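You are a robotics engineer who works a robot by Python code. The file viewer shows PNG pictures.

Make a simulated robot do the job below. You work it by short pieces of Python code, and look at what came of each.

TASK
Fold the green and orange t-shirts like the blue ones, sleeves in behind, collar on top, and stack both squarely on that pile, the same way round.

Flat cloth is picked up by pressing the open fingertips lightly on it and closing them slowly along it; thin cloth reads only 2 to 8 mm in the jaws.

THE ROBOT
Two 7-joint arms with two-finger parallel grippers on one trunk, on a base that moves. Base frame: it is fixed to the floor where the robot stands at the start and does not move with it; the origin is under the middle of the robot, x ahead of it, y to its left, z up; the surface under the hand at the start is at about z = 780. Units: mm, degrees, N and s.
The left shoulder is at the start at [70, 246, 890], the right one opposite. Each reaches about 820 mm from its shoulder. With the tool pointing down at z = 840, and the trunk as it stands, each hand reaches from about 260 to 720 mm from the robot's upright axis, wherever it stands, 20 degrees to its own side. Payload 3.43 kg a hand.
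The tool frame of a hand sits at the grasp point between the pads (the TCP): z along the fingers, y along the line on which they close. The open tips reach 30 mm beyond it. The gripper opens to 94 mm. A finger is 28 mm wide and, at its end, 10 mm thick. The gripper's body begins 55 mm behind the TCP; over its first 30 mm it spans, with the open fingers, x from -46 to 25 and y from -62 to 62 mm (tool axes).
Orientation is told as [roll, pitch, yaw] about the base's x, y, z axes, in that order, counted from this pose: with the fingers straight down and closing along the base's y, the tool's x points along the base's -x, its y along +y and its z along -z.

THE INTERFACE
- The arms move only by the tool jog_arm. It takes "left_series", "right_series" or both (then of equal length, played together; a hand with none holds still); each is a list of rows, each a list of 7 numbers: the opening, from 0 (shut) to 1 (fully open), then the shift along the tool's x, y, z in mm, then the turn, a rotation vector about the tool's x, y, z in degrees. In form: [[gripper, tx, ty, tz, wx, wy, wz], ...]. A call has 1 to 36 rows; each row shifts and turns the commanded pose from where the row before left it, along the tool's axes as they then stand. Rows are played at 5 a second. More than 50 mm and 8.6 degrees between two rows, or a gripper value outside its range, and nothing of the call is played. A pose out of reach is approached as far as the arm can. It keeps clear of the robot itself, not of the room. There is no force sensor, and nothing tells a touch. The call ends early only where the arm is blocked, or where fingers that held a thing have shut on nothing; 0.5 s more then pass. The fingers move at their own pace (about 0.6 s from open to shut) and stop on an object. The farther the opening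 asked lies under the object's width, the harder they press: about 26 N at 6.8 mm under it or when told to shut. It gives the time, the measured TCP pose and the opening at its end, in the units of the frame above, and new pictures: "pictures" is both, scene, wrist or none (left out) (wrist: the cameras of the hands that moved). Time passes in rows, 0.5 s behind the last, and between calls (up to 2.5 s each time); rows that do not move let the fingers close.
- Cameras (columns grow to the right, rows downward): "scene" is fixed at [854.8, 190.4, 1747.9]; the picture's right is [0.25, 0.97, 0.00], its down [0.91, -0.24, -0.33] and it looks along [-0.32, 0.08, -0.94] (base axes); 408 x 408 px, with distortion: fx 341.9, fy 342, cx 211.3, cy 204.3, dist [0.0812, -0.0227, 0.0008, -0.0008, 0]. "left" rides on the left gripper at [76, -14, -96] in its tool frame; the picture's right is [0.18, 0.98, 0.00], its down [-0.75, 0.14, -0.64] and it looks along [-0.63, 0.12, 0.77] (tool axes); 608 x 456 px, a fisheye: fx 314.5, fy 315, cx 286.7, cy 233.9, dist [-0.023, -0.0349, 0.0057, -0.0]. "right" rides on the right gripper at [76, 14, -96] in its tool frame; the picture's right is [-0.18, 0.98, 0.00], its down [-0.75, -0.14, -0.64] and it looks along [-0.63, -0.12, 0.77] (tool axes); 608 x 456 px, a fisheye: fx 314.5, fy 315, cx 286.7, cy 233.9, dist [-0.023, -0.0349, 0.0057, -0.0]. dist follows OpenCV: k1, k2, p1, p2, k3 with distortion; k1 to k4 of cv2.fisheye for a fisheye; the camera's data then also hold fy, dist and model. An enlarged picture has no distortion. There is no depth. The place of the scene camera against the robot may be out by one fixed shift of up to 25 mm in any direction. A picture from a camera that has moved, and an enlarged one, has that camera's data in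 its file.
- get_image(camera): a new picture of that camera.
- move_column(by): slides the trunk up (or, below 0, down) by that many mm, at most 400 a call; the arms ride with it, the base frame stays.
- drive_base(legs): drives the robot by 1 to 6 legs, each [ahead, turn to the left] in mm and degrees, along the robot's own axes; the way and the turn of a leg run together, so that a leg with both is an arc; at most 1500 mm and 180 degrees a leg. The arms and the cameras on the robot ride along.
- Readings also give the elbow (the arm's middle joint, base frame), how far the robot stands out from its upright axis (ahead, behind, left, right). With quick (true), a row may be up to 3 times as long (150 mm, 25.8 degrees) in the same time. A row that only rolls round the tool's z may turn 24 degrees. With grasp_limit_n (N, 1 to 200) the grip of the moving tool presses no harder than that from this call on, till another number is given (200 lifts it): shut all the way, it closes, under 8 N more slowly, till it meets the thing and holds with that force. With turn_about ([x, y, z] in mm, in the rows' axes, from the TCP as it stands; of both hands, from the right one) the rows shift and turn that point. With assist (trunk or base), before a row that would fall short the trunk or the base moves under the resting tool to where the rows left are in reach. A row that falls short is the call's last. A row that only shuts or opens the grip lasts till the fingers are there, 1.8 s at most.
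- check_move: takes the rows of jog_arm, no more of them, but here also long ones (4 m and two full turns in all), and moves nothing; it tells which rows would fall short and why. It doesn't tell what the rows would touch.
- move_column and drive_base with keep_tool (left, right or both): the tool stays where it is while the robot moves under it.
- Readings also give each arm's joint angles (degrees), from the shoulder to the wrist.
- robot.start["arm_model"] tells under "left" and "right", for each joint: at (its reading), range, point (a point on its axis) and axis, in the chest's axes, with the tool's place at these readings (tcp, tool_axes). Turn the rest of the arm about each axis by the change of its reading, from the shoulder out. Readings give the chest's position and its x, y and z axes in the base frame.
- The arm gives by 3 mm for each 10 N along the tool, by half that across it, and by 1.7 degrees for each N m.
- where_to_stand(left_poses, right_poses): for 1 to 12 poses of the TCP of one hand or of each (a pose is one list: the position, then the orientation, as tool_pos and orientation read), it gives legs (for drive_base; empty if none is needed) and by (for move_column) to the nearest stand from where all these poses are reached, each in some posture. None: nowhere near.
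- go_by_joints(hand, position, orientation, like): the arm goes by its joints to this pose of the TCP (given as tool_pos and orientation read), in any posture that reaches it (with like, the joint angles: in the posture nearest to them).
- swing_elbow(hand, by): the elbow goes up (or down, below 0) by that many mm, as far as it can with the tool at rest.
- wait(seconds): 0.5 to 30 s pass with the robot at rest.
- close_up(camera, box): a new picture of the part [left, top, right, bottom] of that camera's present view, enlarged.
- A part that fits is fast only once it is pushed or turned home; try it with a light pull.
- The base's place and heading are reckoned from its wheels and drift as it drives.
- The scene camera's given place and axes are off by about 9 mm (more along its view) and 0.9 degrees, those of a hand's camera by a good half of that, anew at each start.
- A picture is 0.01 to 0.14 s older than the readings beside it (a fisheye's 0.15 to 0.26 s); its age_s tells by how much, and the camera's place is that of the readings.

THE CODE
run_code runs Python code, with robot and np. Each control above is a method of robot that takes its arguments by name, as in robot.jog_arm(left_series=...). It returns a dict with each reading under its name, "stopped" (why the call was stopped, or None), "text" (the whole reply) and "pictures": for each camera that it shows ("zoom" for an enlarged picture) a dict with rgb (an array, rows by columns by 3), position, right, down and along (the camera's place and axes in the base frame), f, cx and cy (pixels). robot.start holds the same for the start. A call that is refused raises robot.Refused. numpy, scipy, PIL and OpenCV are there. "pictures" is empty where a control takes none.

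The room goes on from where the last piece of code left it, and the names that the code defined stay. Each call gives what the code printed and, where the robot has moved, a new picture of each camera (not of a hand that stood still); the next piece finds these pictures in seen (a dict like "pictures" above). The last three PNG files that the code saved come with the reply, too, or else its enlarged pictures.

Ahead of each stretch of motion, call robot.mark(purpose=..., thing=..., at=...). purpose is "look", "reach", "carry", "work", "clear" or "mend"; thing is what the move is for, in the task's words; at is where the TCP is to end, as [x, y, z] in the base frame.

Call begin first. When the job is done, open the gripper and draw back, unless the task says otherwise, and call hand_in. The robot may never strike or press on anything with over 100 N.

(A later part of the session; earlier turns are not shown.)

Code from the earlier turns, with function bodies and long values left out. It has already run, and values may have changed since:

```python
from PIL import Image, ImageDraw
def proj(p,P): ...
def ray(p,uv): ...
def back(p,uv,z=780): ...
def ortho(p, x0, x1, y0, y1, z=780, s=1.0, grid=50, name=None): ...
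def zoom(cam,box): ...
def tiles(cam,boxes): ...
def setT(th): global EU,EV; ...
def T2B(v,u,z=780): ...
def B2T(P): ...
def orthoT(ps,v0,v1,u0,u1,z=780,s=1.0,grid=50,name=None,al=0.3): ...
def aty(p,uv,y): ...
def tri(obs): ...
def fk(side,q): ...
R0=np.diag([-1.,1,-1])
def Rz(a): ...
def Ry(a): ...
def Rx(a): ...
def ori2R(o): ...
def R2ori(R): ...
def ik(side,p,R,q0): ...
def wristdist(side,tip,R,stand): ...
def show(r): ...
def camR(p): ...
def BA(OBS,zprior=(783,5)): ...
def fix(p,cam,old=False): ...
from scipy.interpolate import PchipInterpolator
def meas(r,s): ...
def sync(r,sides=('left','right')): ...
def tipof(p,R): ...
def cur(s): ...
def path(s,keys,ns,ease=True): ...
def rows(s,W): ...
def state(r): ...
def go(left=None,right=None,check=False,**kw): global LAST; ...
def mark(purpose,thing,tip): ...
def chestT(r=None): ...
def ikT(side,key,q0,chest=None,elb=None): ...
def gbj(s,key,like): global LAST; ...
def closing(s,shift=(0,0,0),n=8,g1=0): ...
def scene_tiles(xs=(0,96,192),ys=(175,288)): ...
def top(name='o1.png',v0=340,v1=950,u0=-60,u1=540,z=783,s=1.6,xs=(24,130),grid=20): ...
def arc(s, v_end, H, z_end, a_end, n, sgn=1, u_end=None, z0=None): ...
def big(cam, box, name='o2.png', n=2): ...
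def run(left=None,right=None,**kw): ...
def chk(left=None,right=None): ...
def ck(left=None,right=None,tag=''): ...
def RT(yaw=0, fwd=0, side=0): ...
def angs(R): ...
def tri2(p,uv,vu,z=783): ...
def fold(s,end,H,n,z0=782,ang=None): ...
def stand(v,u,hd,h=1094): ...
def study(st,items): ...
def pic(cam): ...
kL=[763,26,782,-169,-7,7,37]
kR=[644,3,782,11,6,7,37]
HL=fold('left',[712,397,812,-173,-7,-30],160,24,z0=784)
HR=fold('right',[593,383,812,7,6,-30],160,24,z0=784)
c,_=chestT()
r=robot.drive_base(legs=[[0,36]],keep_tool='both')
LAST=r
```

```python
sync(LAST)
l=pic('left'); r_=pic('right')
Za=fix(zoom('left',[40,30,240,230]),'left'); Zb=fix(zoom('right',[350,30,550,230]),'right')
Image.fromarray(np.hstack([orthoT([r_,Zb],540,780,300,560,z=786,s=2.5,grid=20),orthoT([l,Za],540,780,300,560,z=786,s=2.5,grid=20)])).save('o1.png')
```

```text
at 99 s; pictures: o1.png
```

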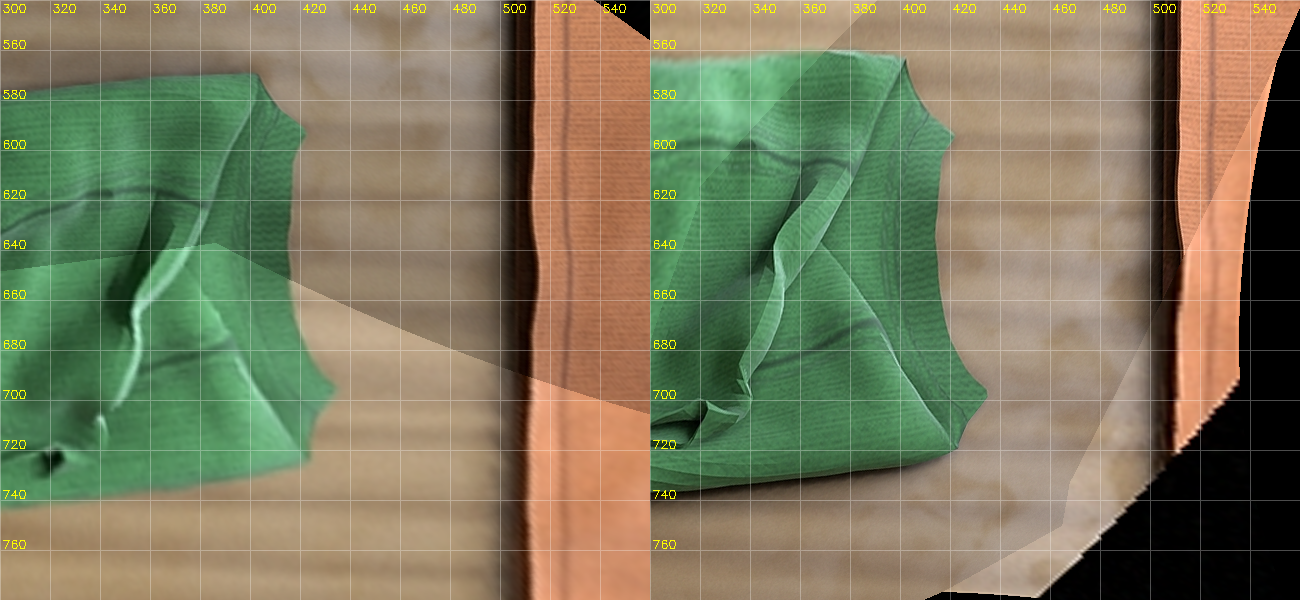

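```python
def rest(s,W,i,dend):
    c=cur(s); W=W.copy(); d0=c-W[i-1]; d0[6]=0; n=len(W)-i; x=(np.arange(1,n+1)/n)[:,None]
    d1=np.zeros(7); d1[:len(dend)]=dend
    return W[i:]+d0*(1-x)+d1*x
WL=rest('left',HL,12,[-6,-4,0]); WR=rest('right',HR,12,[-7,-4,0])
mark('work','green t-shirt, fold in half',WL[-1])
run(WL,WR); top(u0=120,u1=520,v0=500,v1=820,s=3,z=795,xs=(100,180));
```

```text
t 102.9 stopped None chest z 1093.1
left tip [705.7, 393.4, 811.8] ang [-173.2, -6.9, -30.0] gap 4.6 err [-0.3, 0.4, -0.2] q [83.0, 30.0, 85.0, 78.0, -39.0, -86.0, -124.0] elbow [429.0, 642.0, 1058.0]
right tip [586.0, 379.1, 812.0] ang [7.4, 6.0, -29.8] gap 3.8 err [0.0, 0.1, 0.0] q [100.0, -19.0, 63.0, 69.0, -28.0, -119.0, 135.0] elbow [592.0, 177.0, 1126.0]
at 103 s; pictures: scene, right, left, o1.png
```

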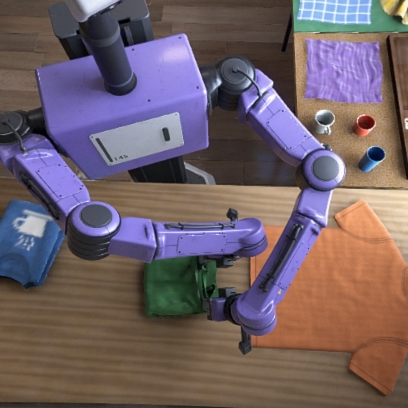

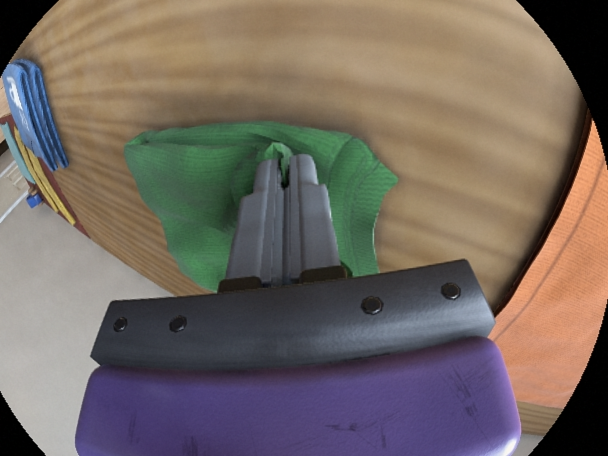

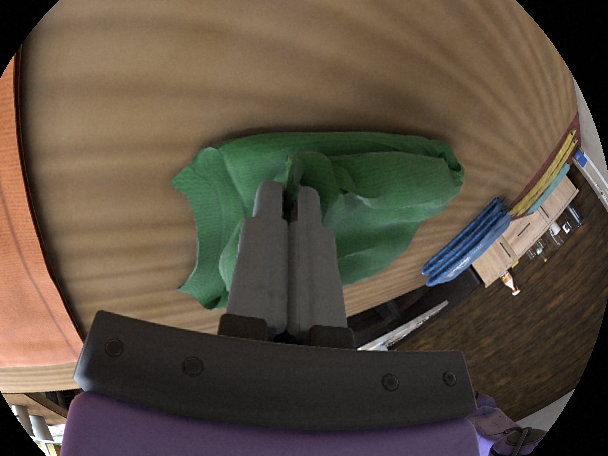

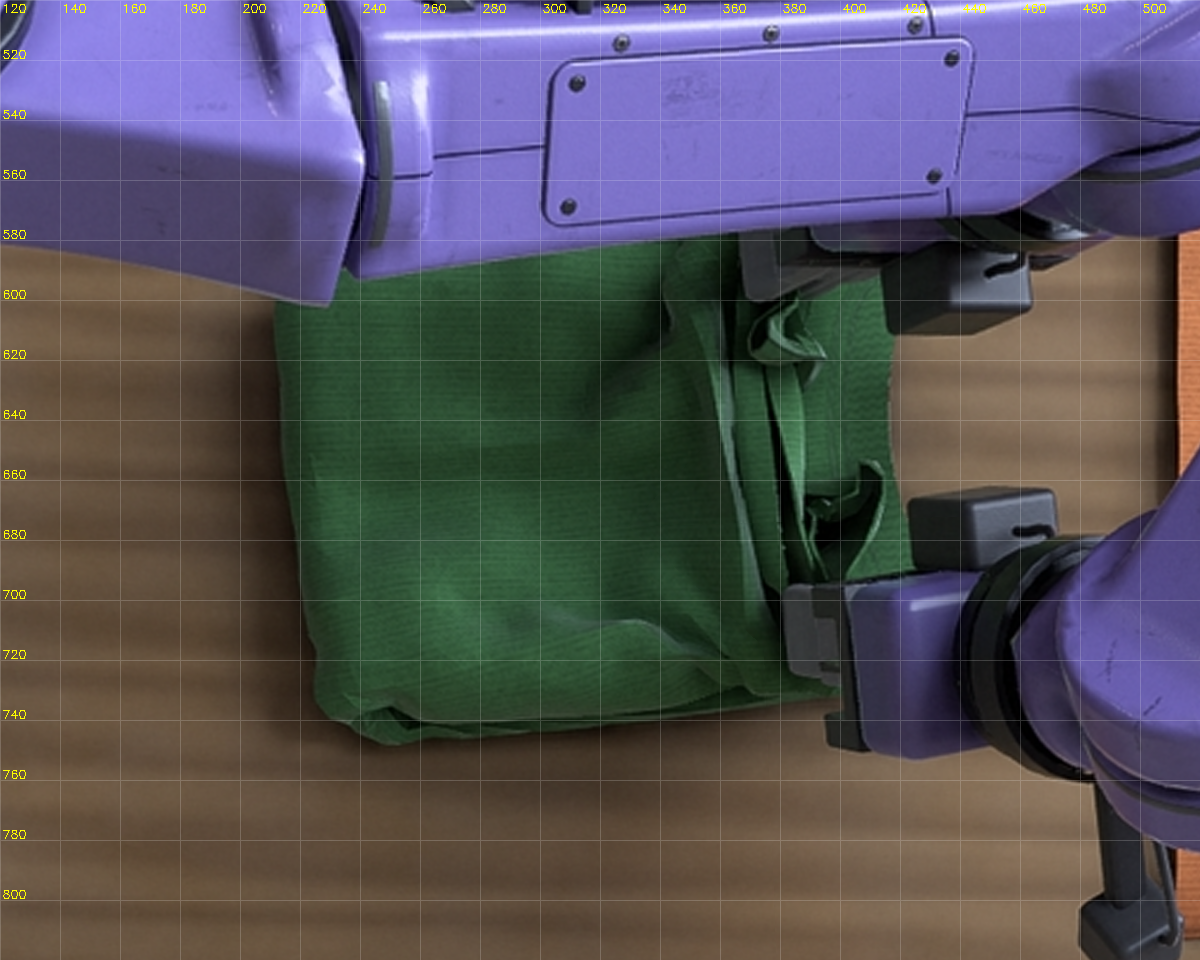

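```python
WL=path('left',[[706,394,815,-173,-7,-30,22],[704,416,824,-173,-7,-24,28],[706,400,875,-173,-7,-10,36],[722,236,880,-174,-7,8,50]],[2,2,3,7])
WR=path('right',[[586,380,815,7,6,-30,22],[584,402,824,7,6,-24,28],[586,386,875,7,6,-10,36],[606,223,880,6,6,8,50]],[2,2,3,7])
mark('reach','green t-shirt, folded edge',WL[-1])
run(WL,WR); top(u0=120,u1=520,v0=500,v1=820,s=3,z=795,xs=(100,180));
```

```text
t 111.2 stopped None chest z 1093.5
left tip [721.7, 236.3, 879.8] ang [-174.0, -7.1, 8.1] gap 48.2 err [-0.3, 0.3, -0.2] q [102.0, -16.0, 73.0, 55.0, -33.0, -111.0, -90.0] elbow [505.0, 433.0, 1140.0]
right tip [606.0, 223.0, 880.1] ang [6.0, 5.9, 8.1] gap 48.2 err [0.0, -0.0, 0.1] q [106.0, 48.0, 76.0, 136.0, -66.0, -90.0, 128.0] elbow [646.0, -134.0, 1145.0]
at 111 s; pictures: scene, right, left, o1.png
```

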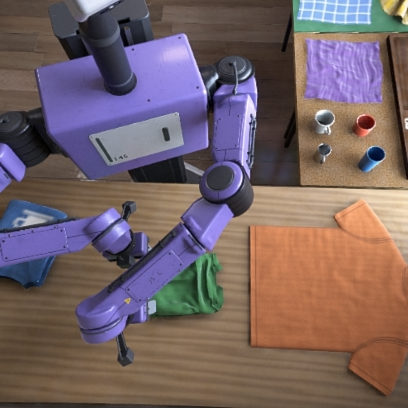

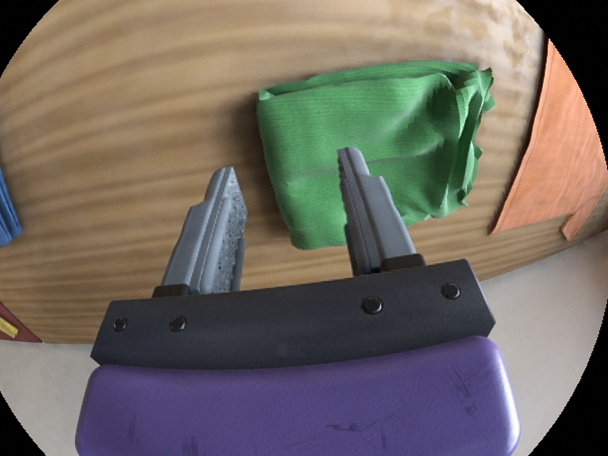

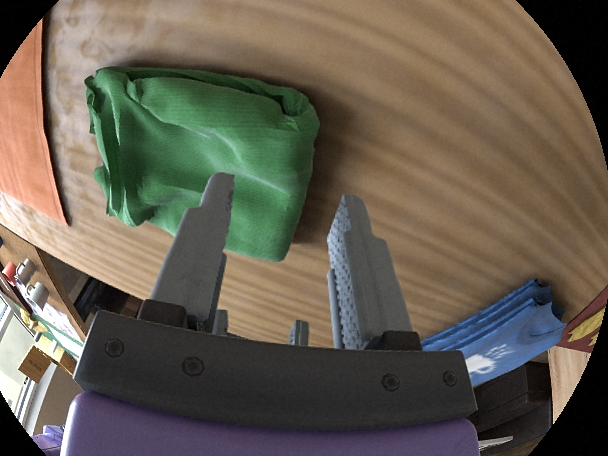

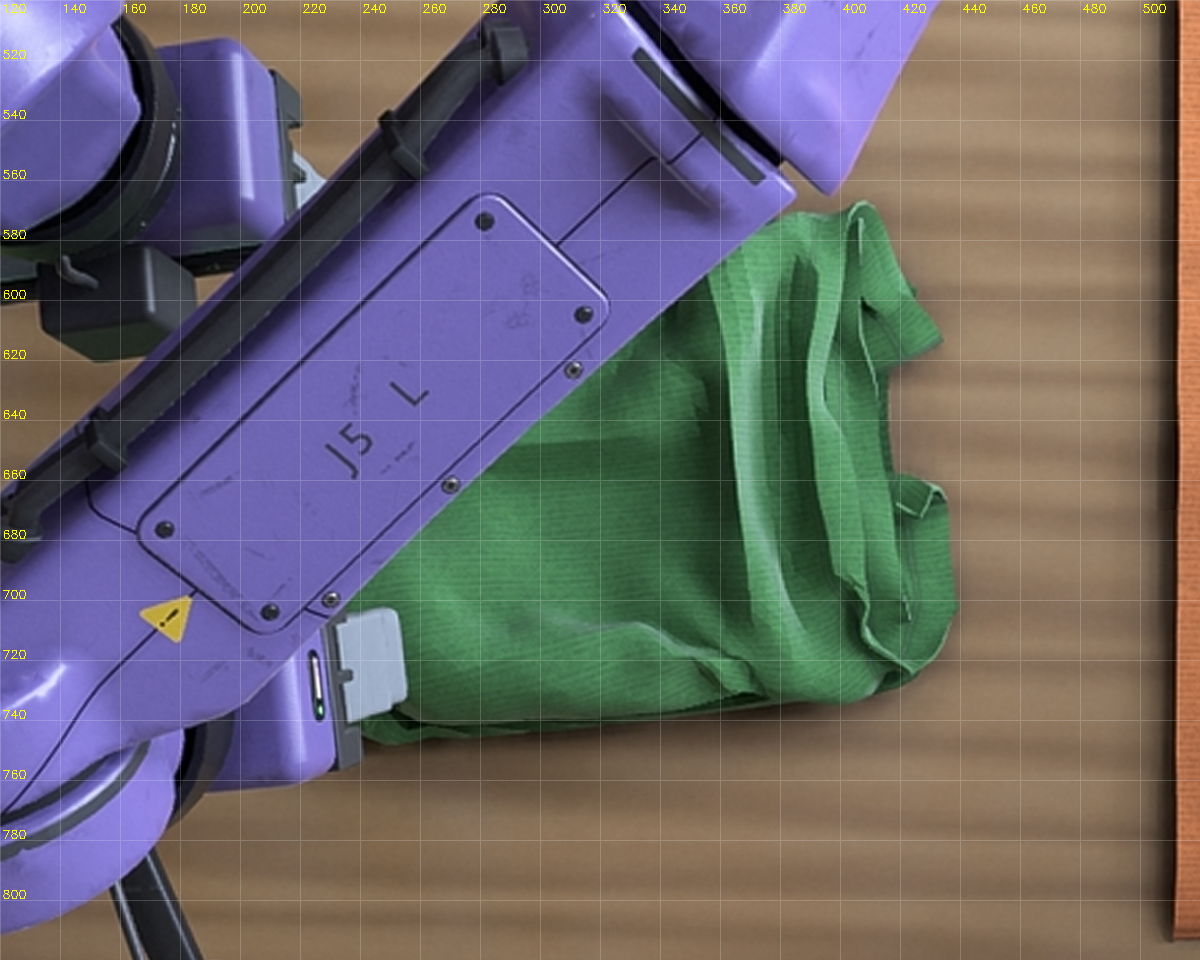

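```python
l=pic('left'); r_=pic('right')
Image.fromarray(np.hstack([orthoT([r_],540,780,160,460,z=795,s=2.2,grid=20),orthoT([l],540,780,160,460,z=795,s=2.2,grid=20)])).save('o1.png')
for nm,a,b in [('near corner',(259,94),(281,261)),('far corner',(295,247),(318,118))]:
    X,e=tri([(r_,a),(l,b)]); print(nm,B2T(X).round(1),e)
def pair(cv,cu,z,line,half=58,lean=0,apart=7,gap=0):
    # two hands 'half' each side of a centre; line = heading from right to left hand; lean = fingers toward (line-90)
    out=[]
    for sg in (1,-1):
        d=np.array([np.cos(np.radians(line)),np.sin(np.radians(line))])
        R=Rz(line)@Ry(sg*apart)@Rx(-lean)@Rz(-180 if sg==1 else 0)@R0
        a=angs(R); ref=line-(180 if sg==1 else 0); a[0]=ref+(a[0]-ref+180)%360-180
        out.append(np.r_[np.array([cv,cu])+sg*half*d,z,a,gap])
    return out
print(pair(664,230,880,6,lean=-8)); 
c,_=chestT()
def st2(hd,items,h=1094):
    print('heading',hd)
    for n,pr in items: study((np.r_[c[:2],h],Rz(hd)),[(n,'left',pr[0][:6]),(n,'right',pr[1][:6])])
st2(19.4,[('up',pair(690,370,1000,6)),('turn1',pair(730,385,1030,70)),('turn2',pair(775,408,1040,136))])
st2(-40,[('start',pair(700,-165,1000,77)),('mid',pair(560,-133,930,77,lean=15)),('end',pair(470,-112,832,77,lean=30))])
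```

```text
near corner [587.9 216.7 801.7] [0.7, 0.7]
far corner [735.7 231.8 806.4] [0.6, 0.6]
[array([ 721.68226993,  236.06265087,  880.        , -173.99702555,
         -7.79605269,    7.22671767,    0.        ]), array([606.31773007, 223.93734913, 880.        ,   6.0244674 ,
         6.12503323,   8.68636266,   0.        ])]
heading 19.4
   up left [115, 4, 70, 59, -17, -116, -105] 0.0 [473.0, 527.0, 1209.0]
   up right [129, 11, 71, 97, -31, -93, 118] 0.0 [609.0, 29.0, 1270.0]
   turn1 left [122, 14, 64, 64, -13, -108, -53] 0.0 [440.0, 570.0, 1234.0]
   turn1 right [123, 23, 75, 91, -31, -98, 43] 0.0 [634.0, -24.0, 1241.0]
   turn2 left [124, 24, 69, 78, -26, -101, 17] 0.0 [410.0, 609.0, 1238.0]
   turn2 right [116, 0, 66, 39, -10, -116, -42] 0.0 [625.0, 93.0, 1208.0]
heading -40
   start left [120, 25, 68, 82, -31, -96, 16] 0.0 [695.0, 253.0, 1223.0]
   start right [113, 3, 66, 45, -16, -109, -44] 0.0 [348.0, -210.0, 1195.0]
   mid left [120, 23, 71, 116, -59, -87, 54] 0.0 [689.0, 241.0, 1226.0]
   mid right [116, 44, 69, 114, -56, -77, -28] 0.0 [174.0, -319.0, 1185.0]
   end left [106, 2, 69, 123, -76, -105, 95] 0.0 [650.0, 135.0, 1163.0]
   end right [149, 19, 14, 142, -158, -17, 49] 5.2 [199.0, -220.0, 1316.0]
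at 111 s; pictures: o1.png
```

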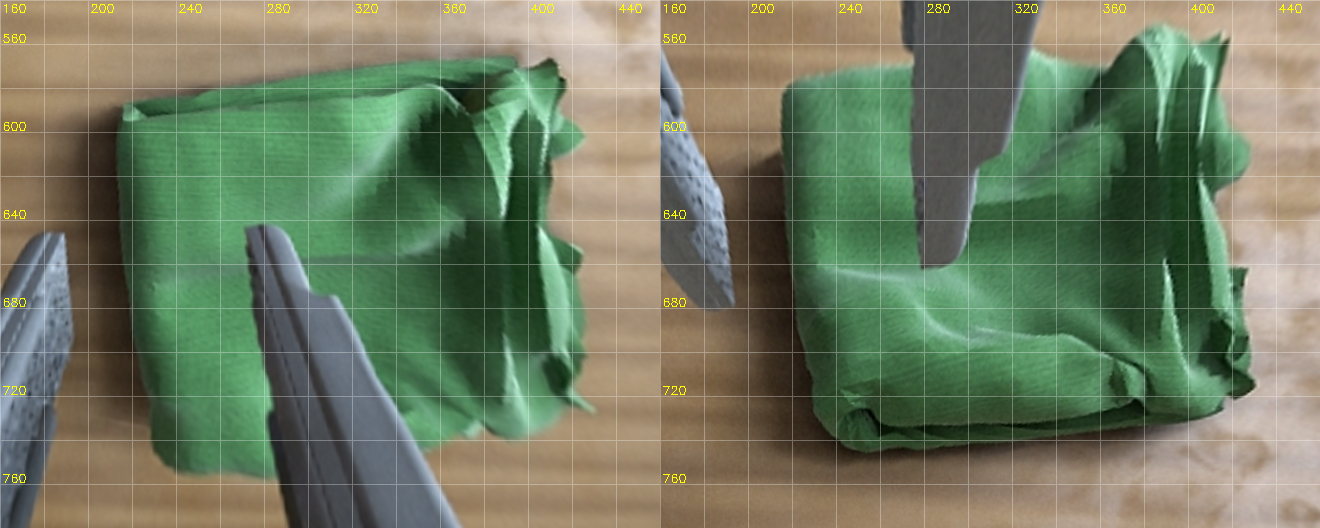

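```python
kL,kR=pair(660.5,235.5,786,6,half=55,lean=-11,gap=44)
mark('reach','green t-shirt, folded edge',kL)
if run(path('left',[kL],[6]),path('right',[kR],[6])):
    mark('work','green t-shirt, pinch folded edge',kL)
    go(closing('left',(-1.5,14,0),7),closing('right',(-1.5,14,0),7))
    Za=fix(zoom('left',[180,80,400,300]),'left'); Zb=fix(zoom('right',[180,50,400,270]),'right')
```

```text
t 113.0 stopped None chest z 1093.0
left tip [715.1, 241.0, 786.7] ang [-173.9, -8.0, 10.5] gap 45.2 err [-0.1, -0.2, 0.7] q [93.0, -18.0, 66.0, 52.0, -41.0, -103.0, -94.0] elbow [509.0, 421.0, 1094.0]
right tip [606.2, 228.7, 788.0] ang [6.1, 6.3, 11.5] gap 45.5 err [0.4, -1.0, 2.0] q [92.0, 47.0, 70.0, 134.0, -90.0, -79.0, 126.0] elbow [652.0, -131.0, 1091.0]
t 115.2 stopped None chest z 1091.6
left tip [713.0, 253.6, 787.7] ang [-174.2, -8.1, 10.0] gap 8.4 err [-0.7, -1.6, 1.7] q [93.0, -15.0, 67.0, 56.0, -42.0, -103.0, -94.0] elbow [509.0, 437.0, 1095.0]
right tip [604.1, 243.0, 788.0] ang [6.2, 6.0, 11.7] gap 7.2 err [-0.2, -0.7, 2.0] q [92.0, 44.0, 70.0, 132.0, -89.0, -79.0, 128.0] elbow [658.0, -116.0, 1091.0]
at 115 s; pictures: scene, right, left, 322_zoom.png, 323_zoom.png
```

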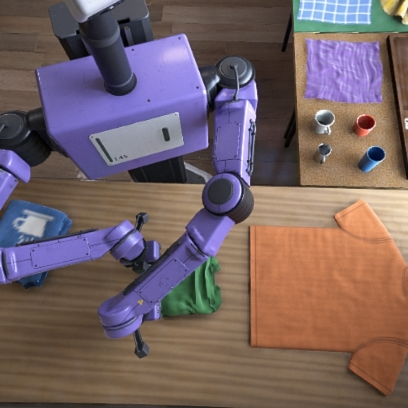

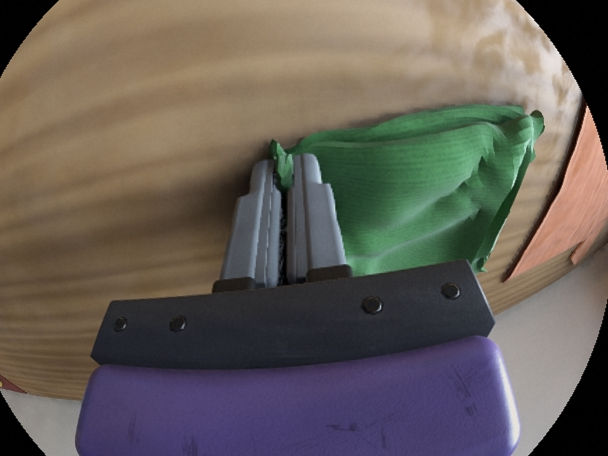

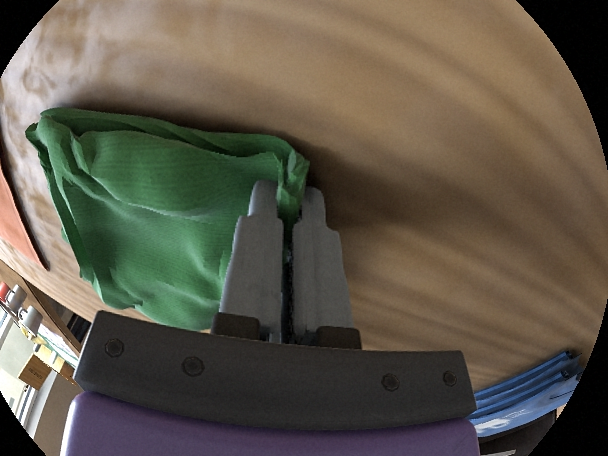

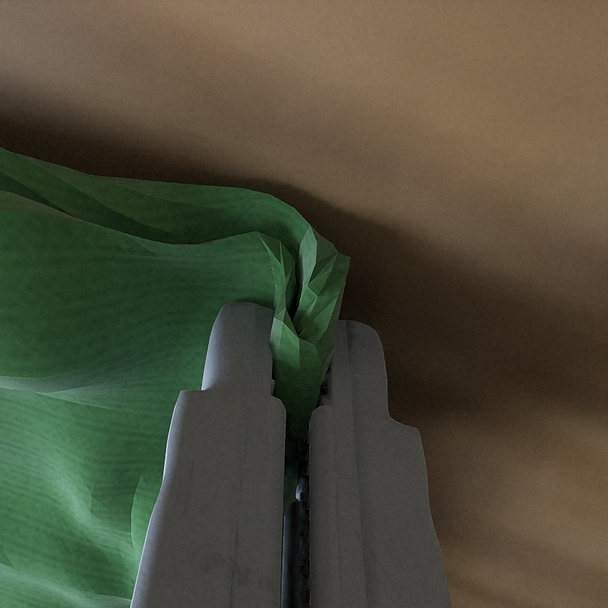

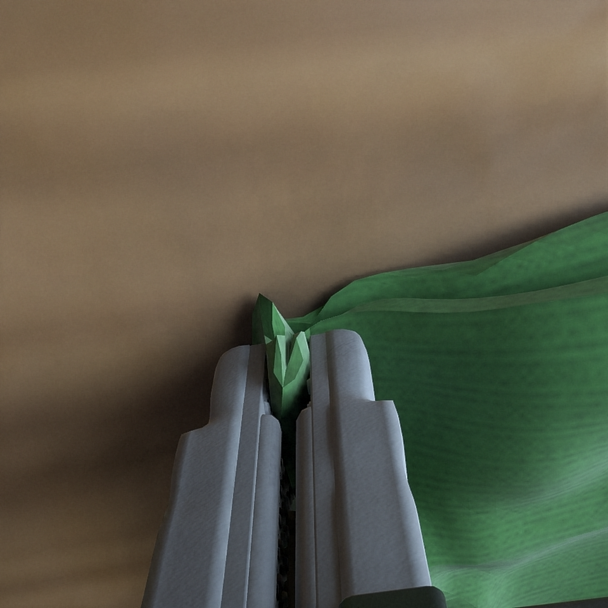

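```python
PC=[659,249.5,787,6,-11,0]   # centre v,u,z,line,lean,gap of the two hands
HALF=55
def ppath(keys,ns):
    K=np.vstack([PC]+keys).astype(float); t=np.r_[0,np.cumsum(ns)]
    X=PchipInterpolator(t,K,axis=0)(np.arange(1,t[-1]+1))
    P=[pair(x[0],x[1],x[2],x[3],half=HALF,lean=x[4],gap=x[5]) for x in X]
    return np.array([p[0] for p in P]),np.array([p[1] for p in P])
def prun(keys,ns,**kw):
    global PC
    r=run(*ppath(keys,ns),**kw)
    if r: PC=list(keys[-1])
    return r
K=[[656,295,870,6,-8,0],[668,345,975,9,0,0],[715,395,1035,62,0,0],[753,454,1040,141,0,0]]
mark('carry','green t-shirt',pair(753,454,1040,141)[0])
prun(K,[6,7,10,13]); big('left',[100,0,500,330],'o1.png'); big('right',[100,0,500,330],'o2.png')
```

```text
t 123.2 stopped None chest z 1093.5
left tip [710.6, 488.7, 1039.3] ang [-38.9, 5.6, -4.4] gap 7.8 err [0.3, 0.1, -0.7] q [141.0, 23.0, 45.0, 85.0, -14.0, -88.0, 5.0] elbow [367.0, 595.0, 1293.0]
right tip [795.7, 417.9, 1039.1] ang [141.1, -5.3, 4.3] gap 7.0 err [-0.0, -1.5, -0.9] q [104.0, -19.0, 117.0, 10.0, -52.0, -136.0, -38.0] elbow [582.0, 175.0, 1170.0]
at 124 s; pictures: scene, right, left, o1.png, o2.png
```

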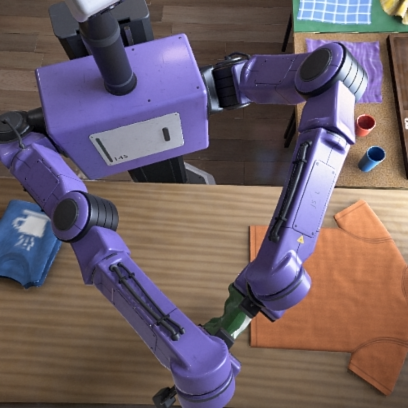

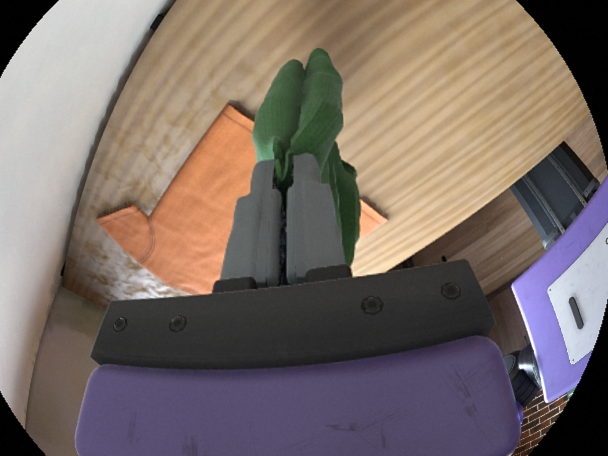

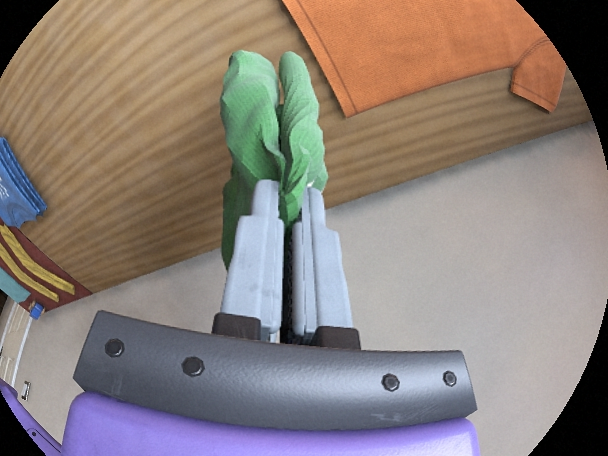

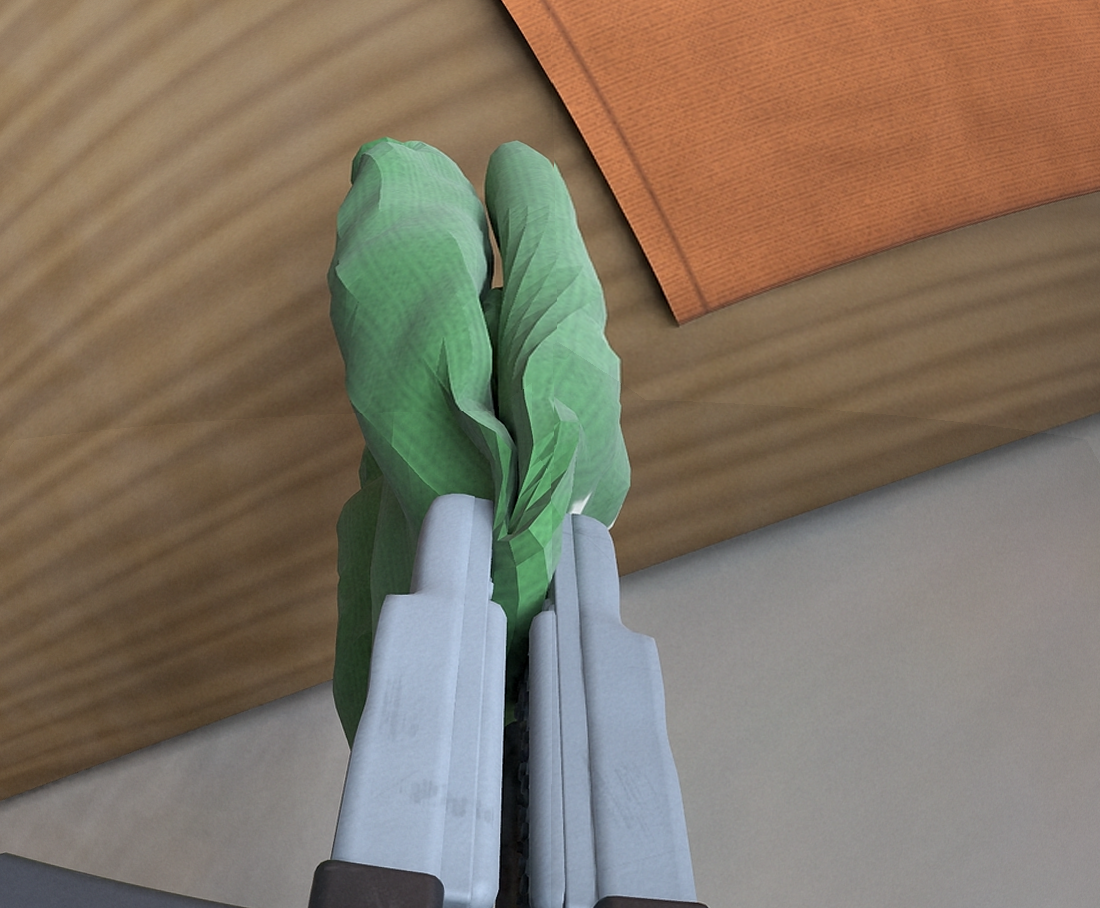

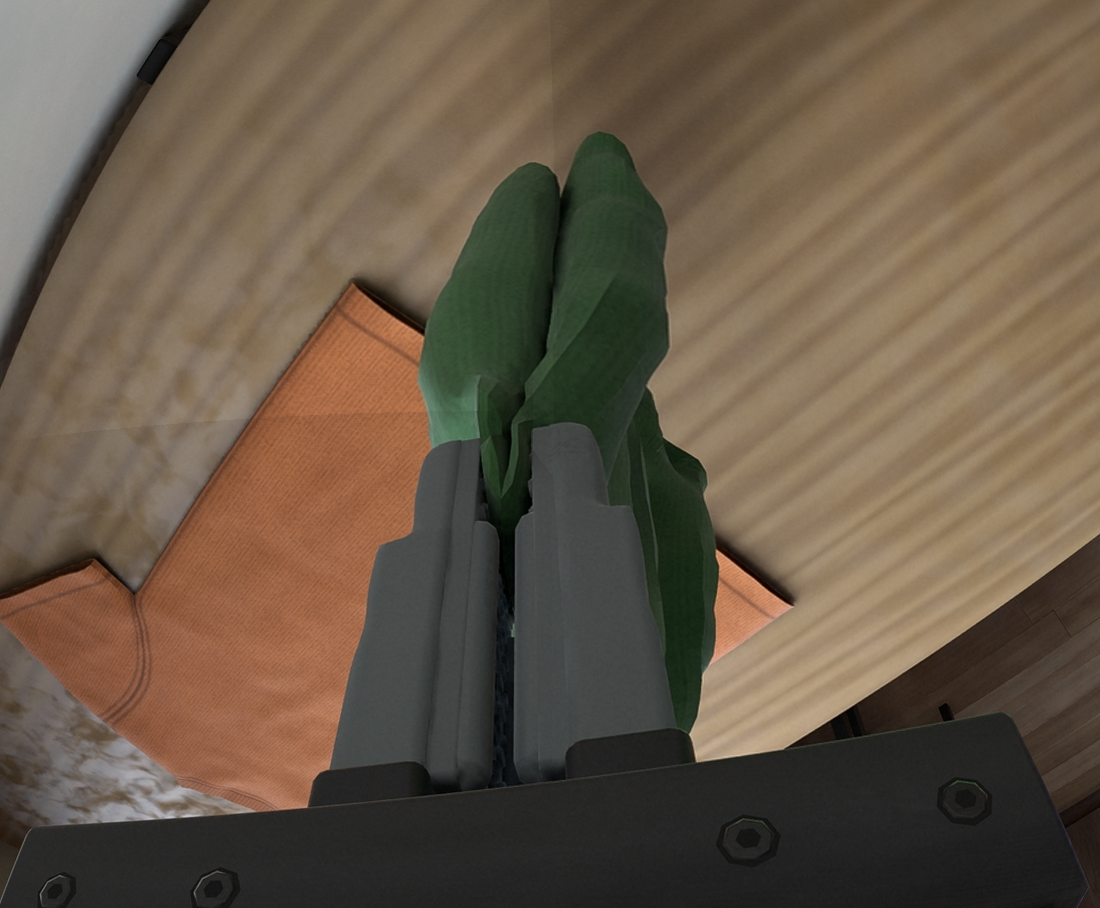

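```python
r_=pic('right'); l=pic('left')
pts=[(165,5),(135,45),(100,130),(75,220)]
for z in (0,80): print(z,B2T(back(r_,pts,z)).round().tolist())
print('table edge',B2T(back(r_,[(176,0),(100,143)],780)).round().tolist())
print(LAST['stands out']); Image.fromarray(zoom('right',[40,0,240,300])['rgb']).save('o1.png')
```

```text
0 [[1152.0, 644.0, 0.0], [1170.0, 844.0, 0.0], [1146.0, 1292.0, 0.0], [1123.0, 2001.0, 0.0]]
80 [[1132.0, 624.0, 80.0], [1149.0, 810.0, 80.0], [1126.0, 1227.0, 80.0], [1105.0, 1887.0, 80.0]]
table edge [[946.0, 435.0, 780.0], [944.0, 681.0, 780.0]]
[670.0, 270.0, 420.0, 320.0]
at 124 s; pictures: o1.png
```

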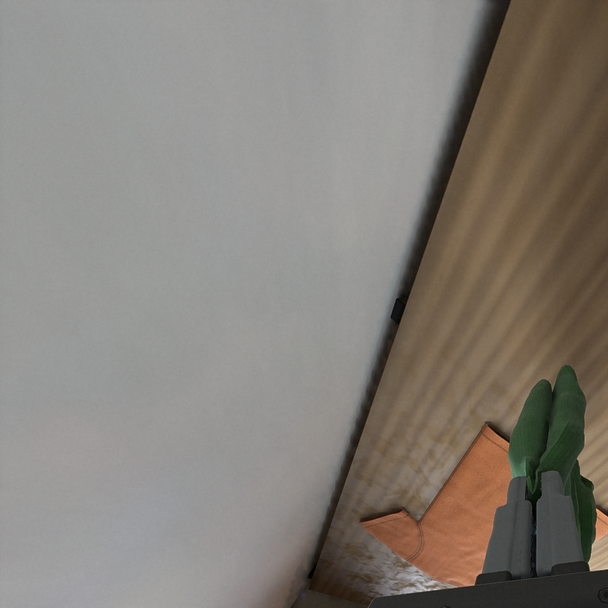

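```python
mark('carry','green t-shirt',pair(700,-165,1040,77)[0])
r=robot.drive_base(legs=[[0,-63]]); LAST=r; sync(r); state(r); print(r['robot x, y, heading'],chestT()[0])
def pc_now(lean=0):
    a,b=cur('left'),cur('right'); d=a[:2]-b[:2]
    return [(a[0]+b[0])/2,(a[1]+b[1])/2,(a[2]+b[2])/2,np.degrees(np.arctan2(d[1],d[0])),lean,0],np.linalg.norm(d)/2
print(pc_now())
l=pic('left'); r_=pic('right')
Image.fromarray(np.hstack([orthoT([r_],400,720,-290,30,z=812,s=2,grid=20),orthoT([l],400,720,-290,30,z=812,s=2,grid=20)])).save('o1.png')
```

```text
t 127.6 stopped None chest z 1093.6
left tip [723.1, -93.4, 1039.4] ang [-101.7, -1.5, -7.1] gap 7.8 err [0.0, 0.0, 0.0] q [141.0, 23.0, 45.0, 85.0, -14.0, -88.0, 5.0] elbow [657.0, 260.0, 1293.0]
right tip [699.8, -201.3, 1039.3] ang [78.6, 1.3, 6.6] gap 7.0 err [0.0, 0.0, 0.0] q [103.0, -19.0, 124.0, 11.0, -58.0, -138.0, -38.0] elbow [386.0, -127.0, 1170.0]
[280.5, 113.0, -58.9] [ 235.20238453  187.59778333 1093.6       ]
([np.float64(711.4615567989013), np.float64(-147.364183246639), np.float64(1039.3707197372055), np.float64(77.79834969435706), 0, 0], np.float64(55.179127159820865))
at 128 s; pictures: scene, right, left, o1.png
```

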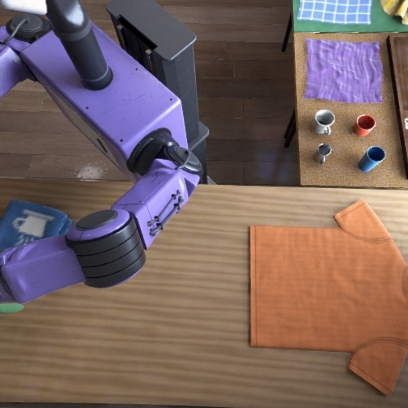

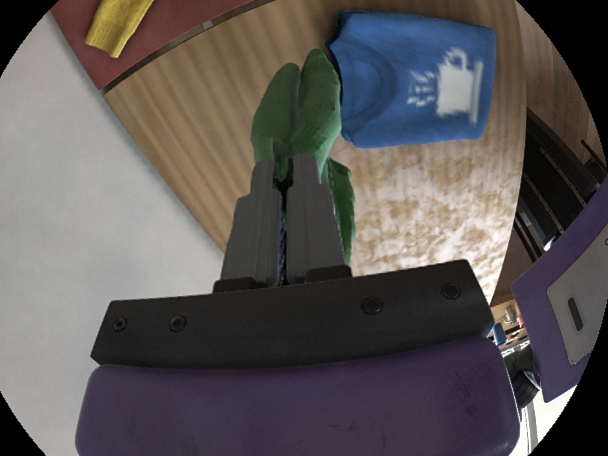

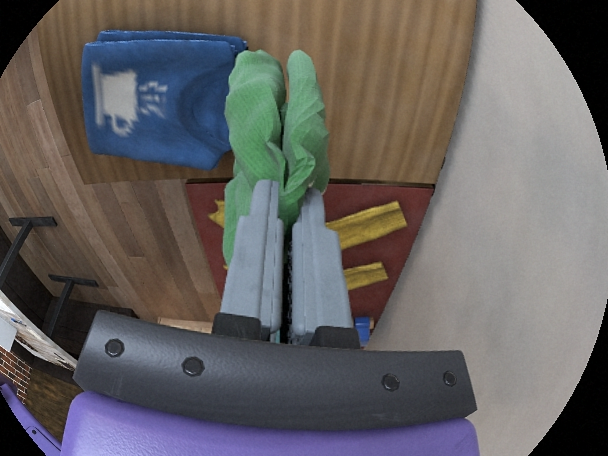

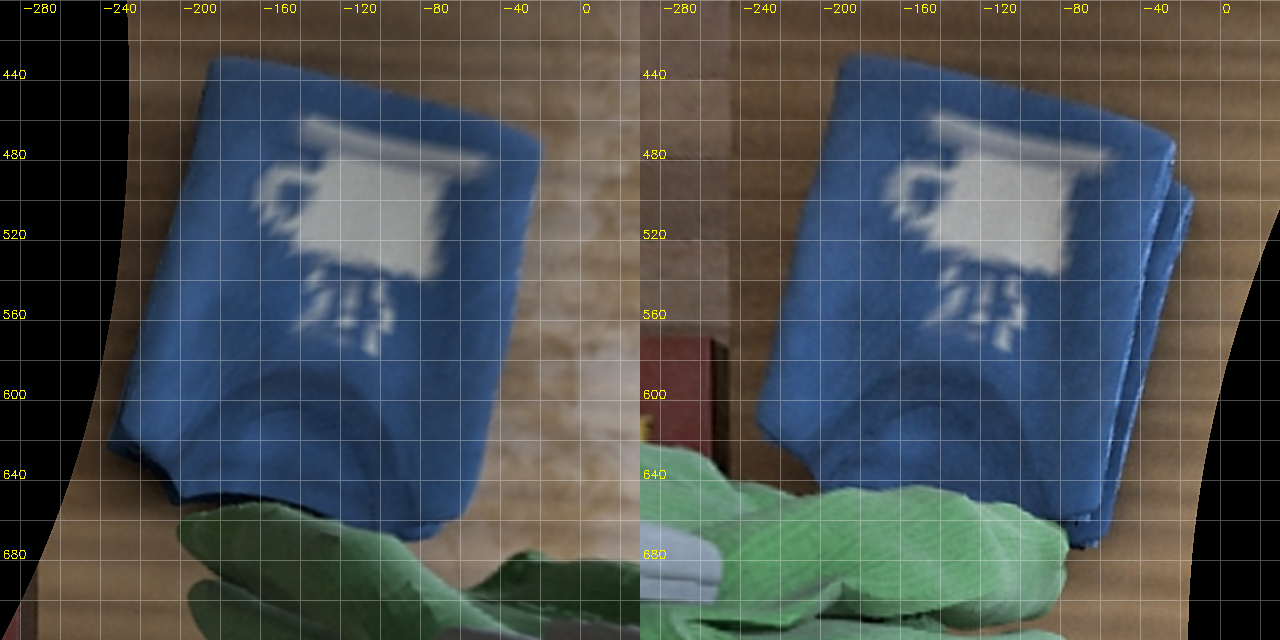

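```python
PC=pc_now()[0]
PO=np.array([446,-103.]); PH=-12.5
def ps(s,z,lean=0,lat=0,gap=0,dl=0):
    e=np.array([np.cos(np.radians(PH)),np.sin(np.radians(PH))]); n=np.array([-e[1],e[0]]); p=PO+s*e+lat*n
    return [p[0],p[1],z,PH+90+dl,lean,gap]
K=[ps(248,1008),ps(195,998,8),ps(150,972,14)]
mark('carry','green t-shirt',pair(*ps(24,836)[:4])[0])
ck(*ppath(K+[ps(75,905,20),ps(24,836,25)],[4,4,4,5,5]))
prun(K,[4,4,4]); big('left',[100,0,500,330],'o1.png'); big('right',[100,0,500,330],'o2.png')
```

```text
every row is in reach
t 130.9 stopped None chest z 1094.3
left tip [604.4, -81.6, 971.8] ang [-100.7, 12.2, -9.8] gap 7.8 err [0.1, 0.2, -0.2] q [153.0, 13.0, 44.0, 114.0, -34.0, -60.0, 24.0] elbow [593.0, 251.0, 1340.0]
right tip [580.6, -188.8, 971.9] ang [76.2, 14.9, 3.7] gap 7.0 err [0.0, 0.4, -0.1] q [76.0, 28.0, 120.0, 101.0, -58.0, -124.0, -9.0] elbow [235.0, -303.0, 1046.0]
at 131 s; pictures: scene, right, left, o1.png, o2.png
```

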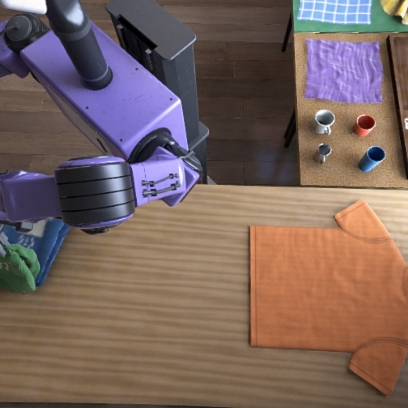

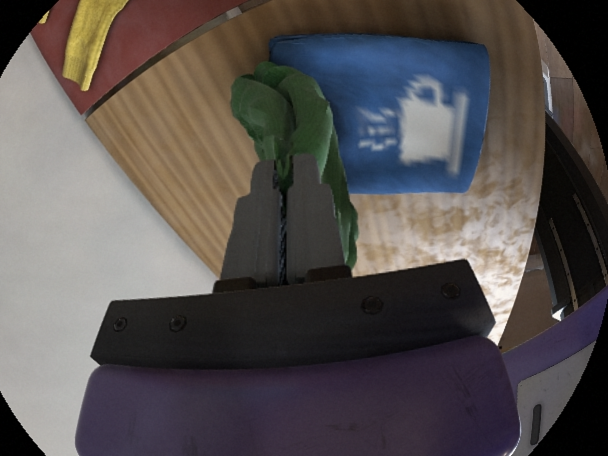

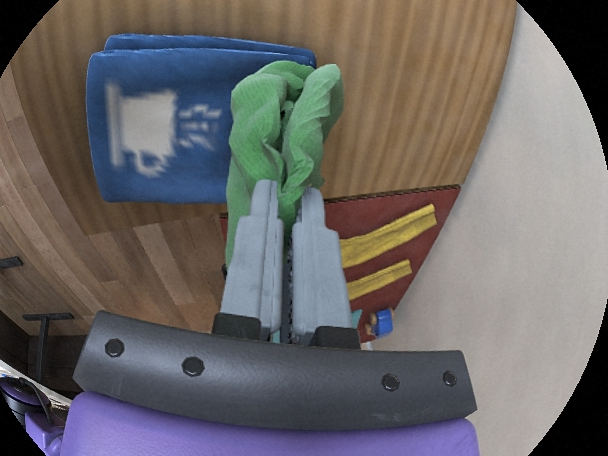

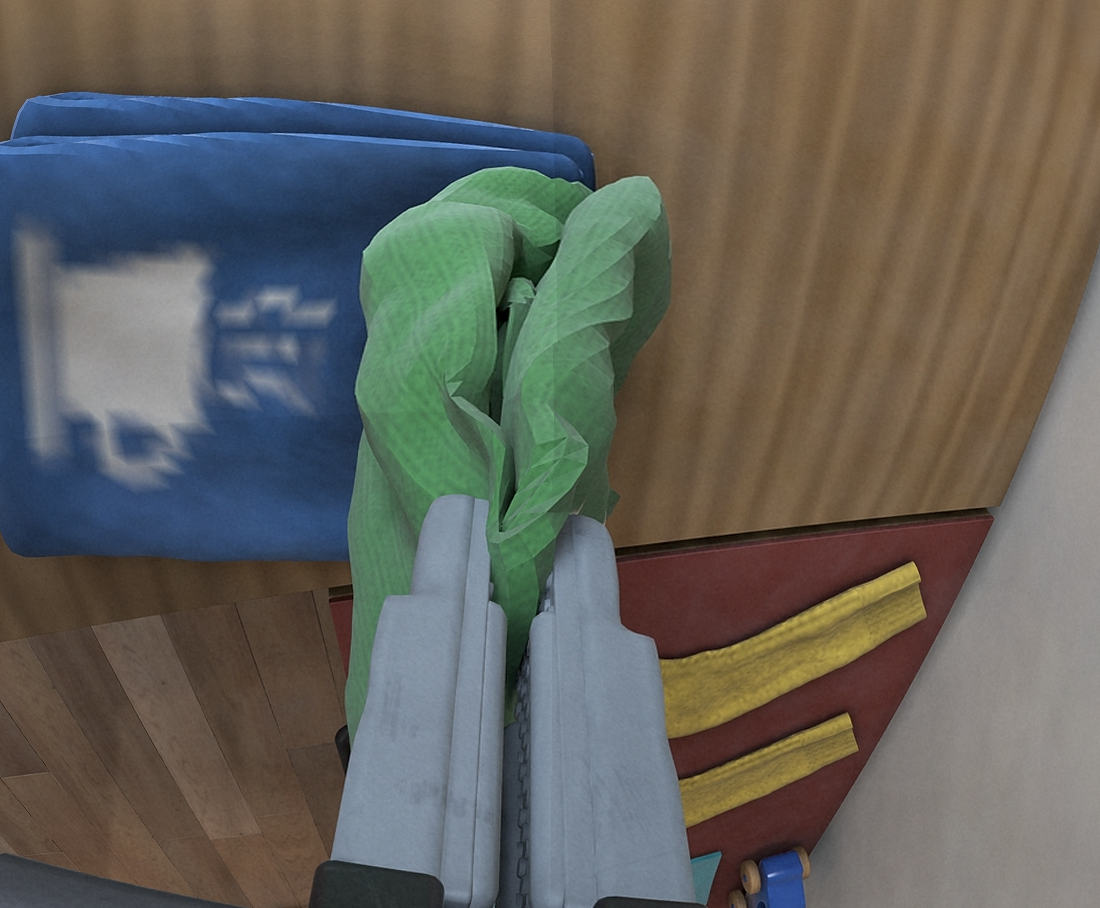

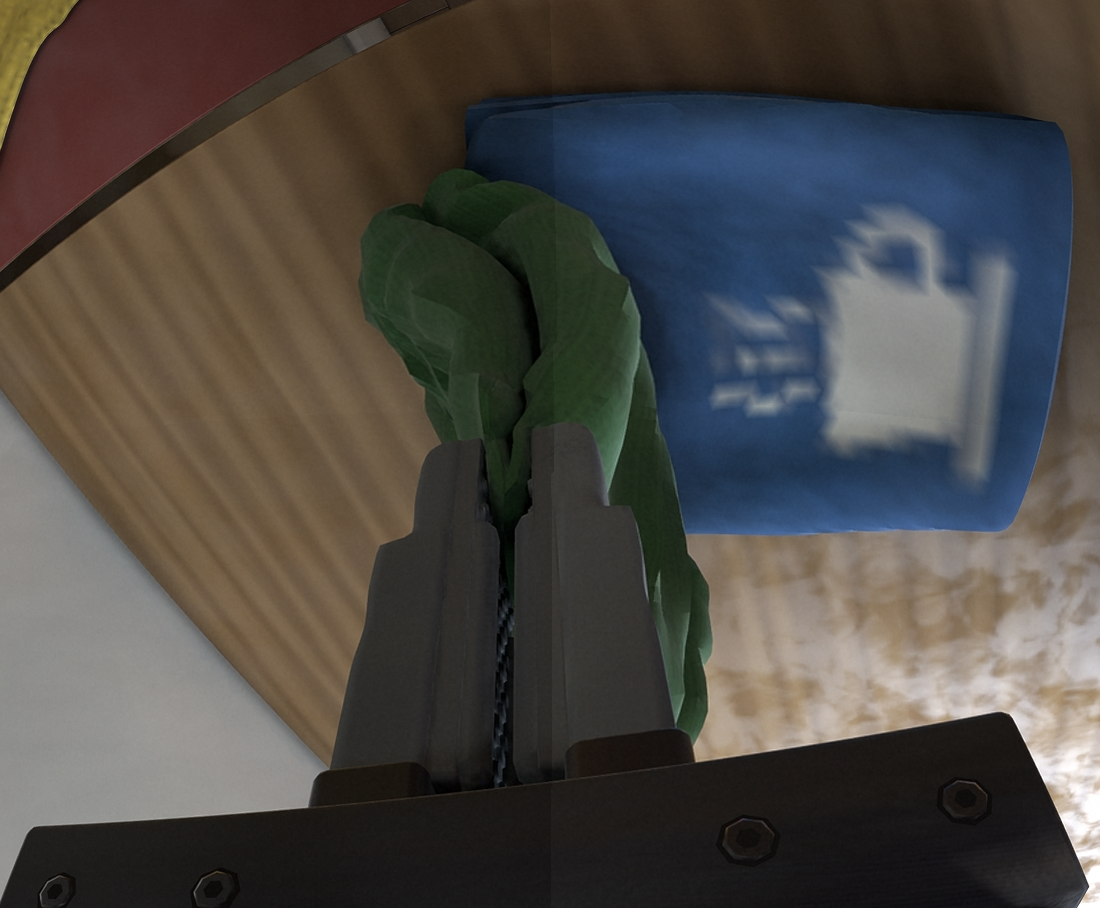

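```python
a=zoom('scene',[0,225,80,305])
```

```text
at 131 s; pictures: 359_zoom.png
```

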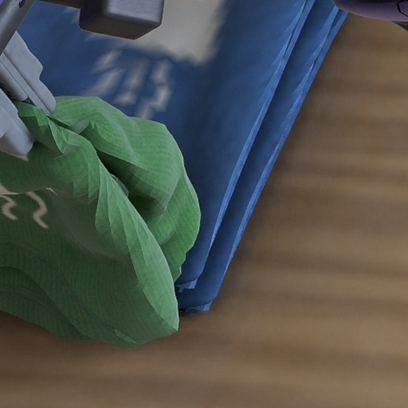

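```python
prun([ps(100,948,18),ps(62,905,22)],[4,4]); a=zoom('scene',[0,200,100,300]); big('left',[130,20,530,350],'o1.png'); big('right',[60,0,460,330],'o2.png'); Image.fromarray(a['rgb']).save('o3.png')
```

```text
t 133.1 stopped None chest z 1093.4
left tip [518.5, -63.0, 905.1] ang [-99.5, 20.3, -11.0] gap 7.7 err [0.1, -0.3, 0.1] q [157.0, -4.0, 51.0, 125.0, -47.0, -49.0, 50.0] elbow [517.0, 199.0, 1350.0]
right tip [494.6, -169.8, 904.5] ang [76.0, 23.0, 1.9] gap 6.8 err [-0.0, 0.3, -0.5] q [59.0, 48.0, 124.0, 130.0, -76.0, -108.0, -12.0] elbow [123.0, -315.0, 999.0]
at 134 s; pictures: scene, right, left, o1.png, o2.png, o3.png
```

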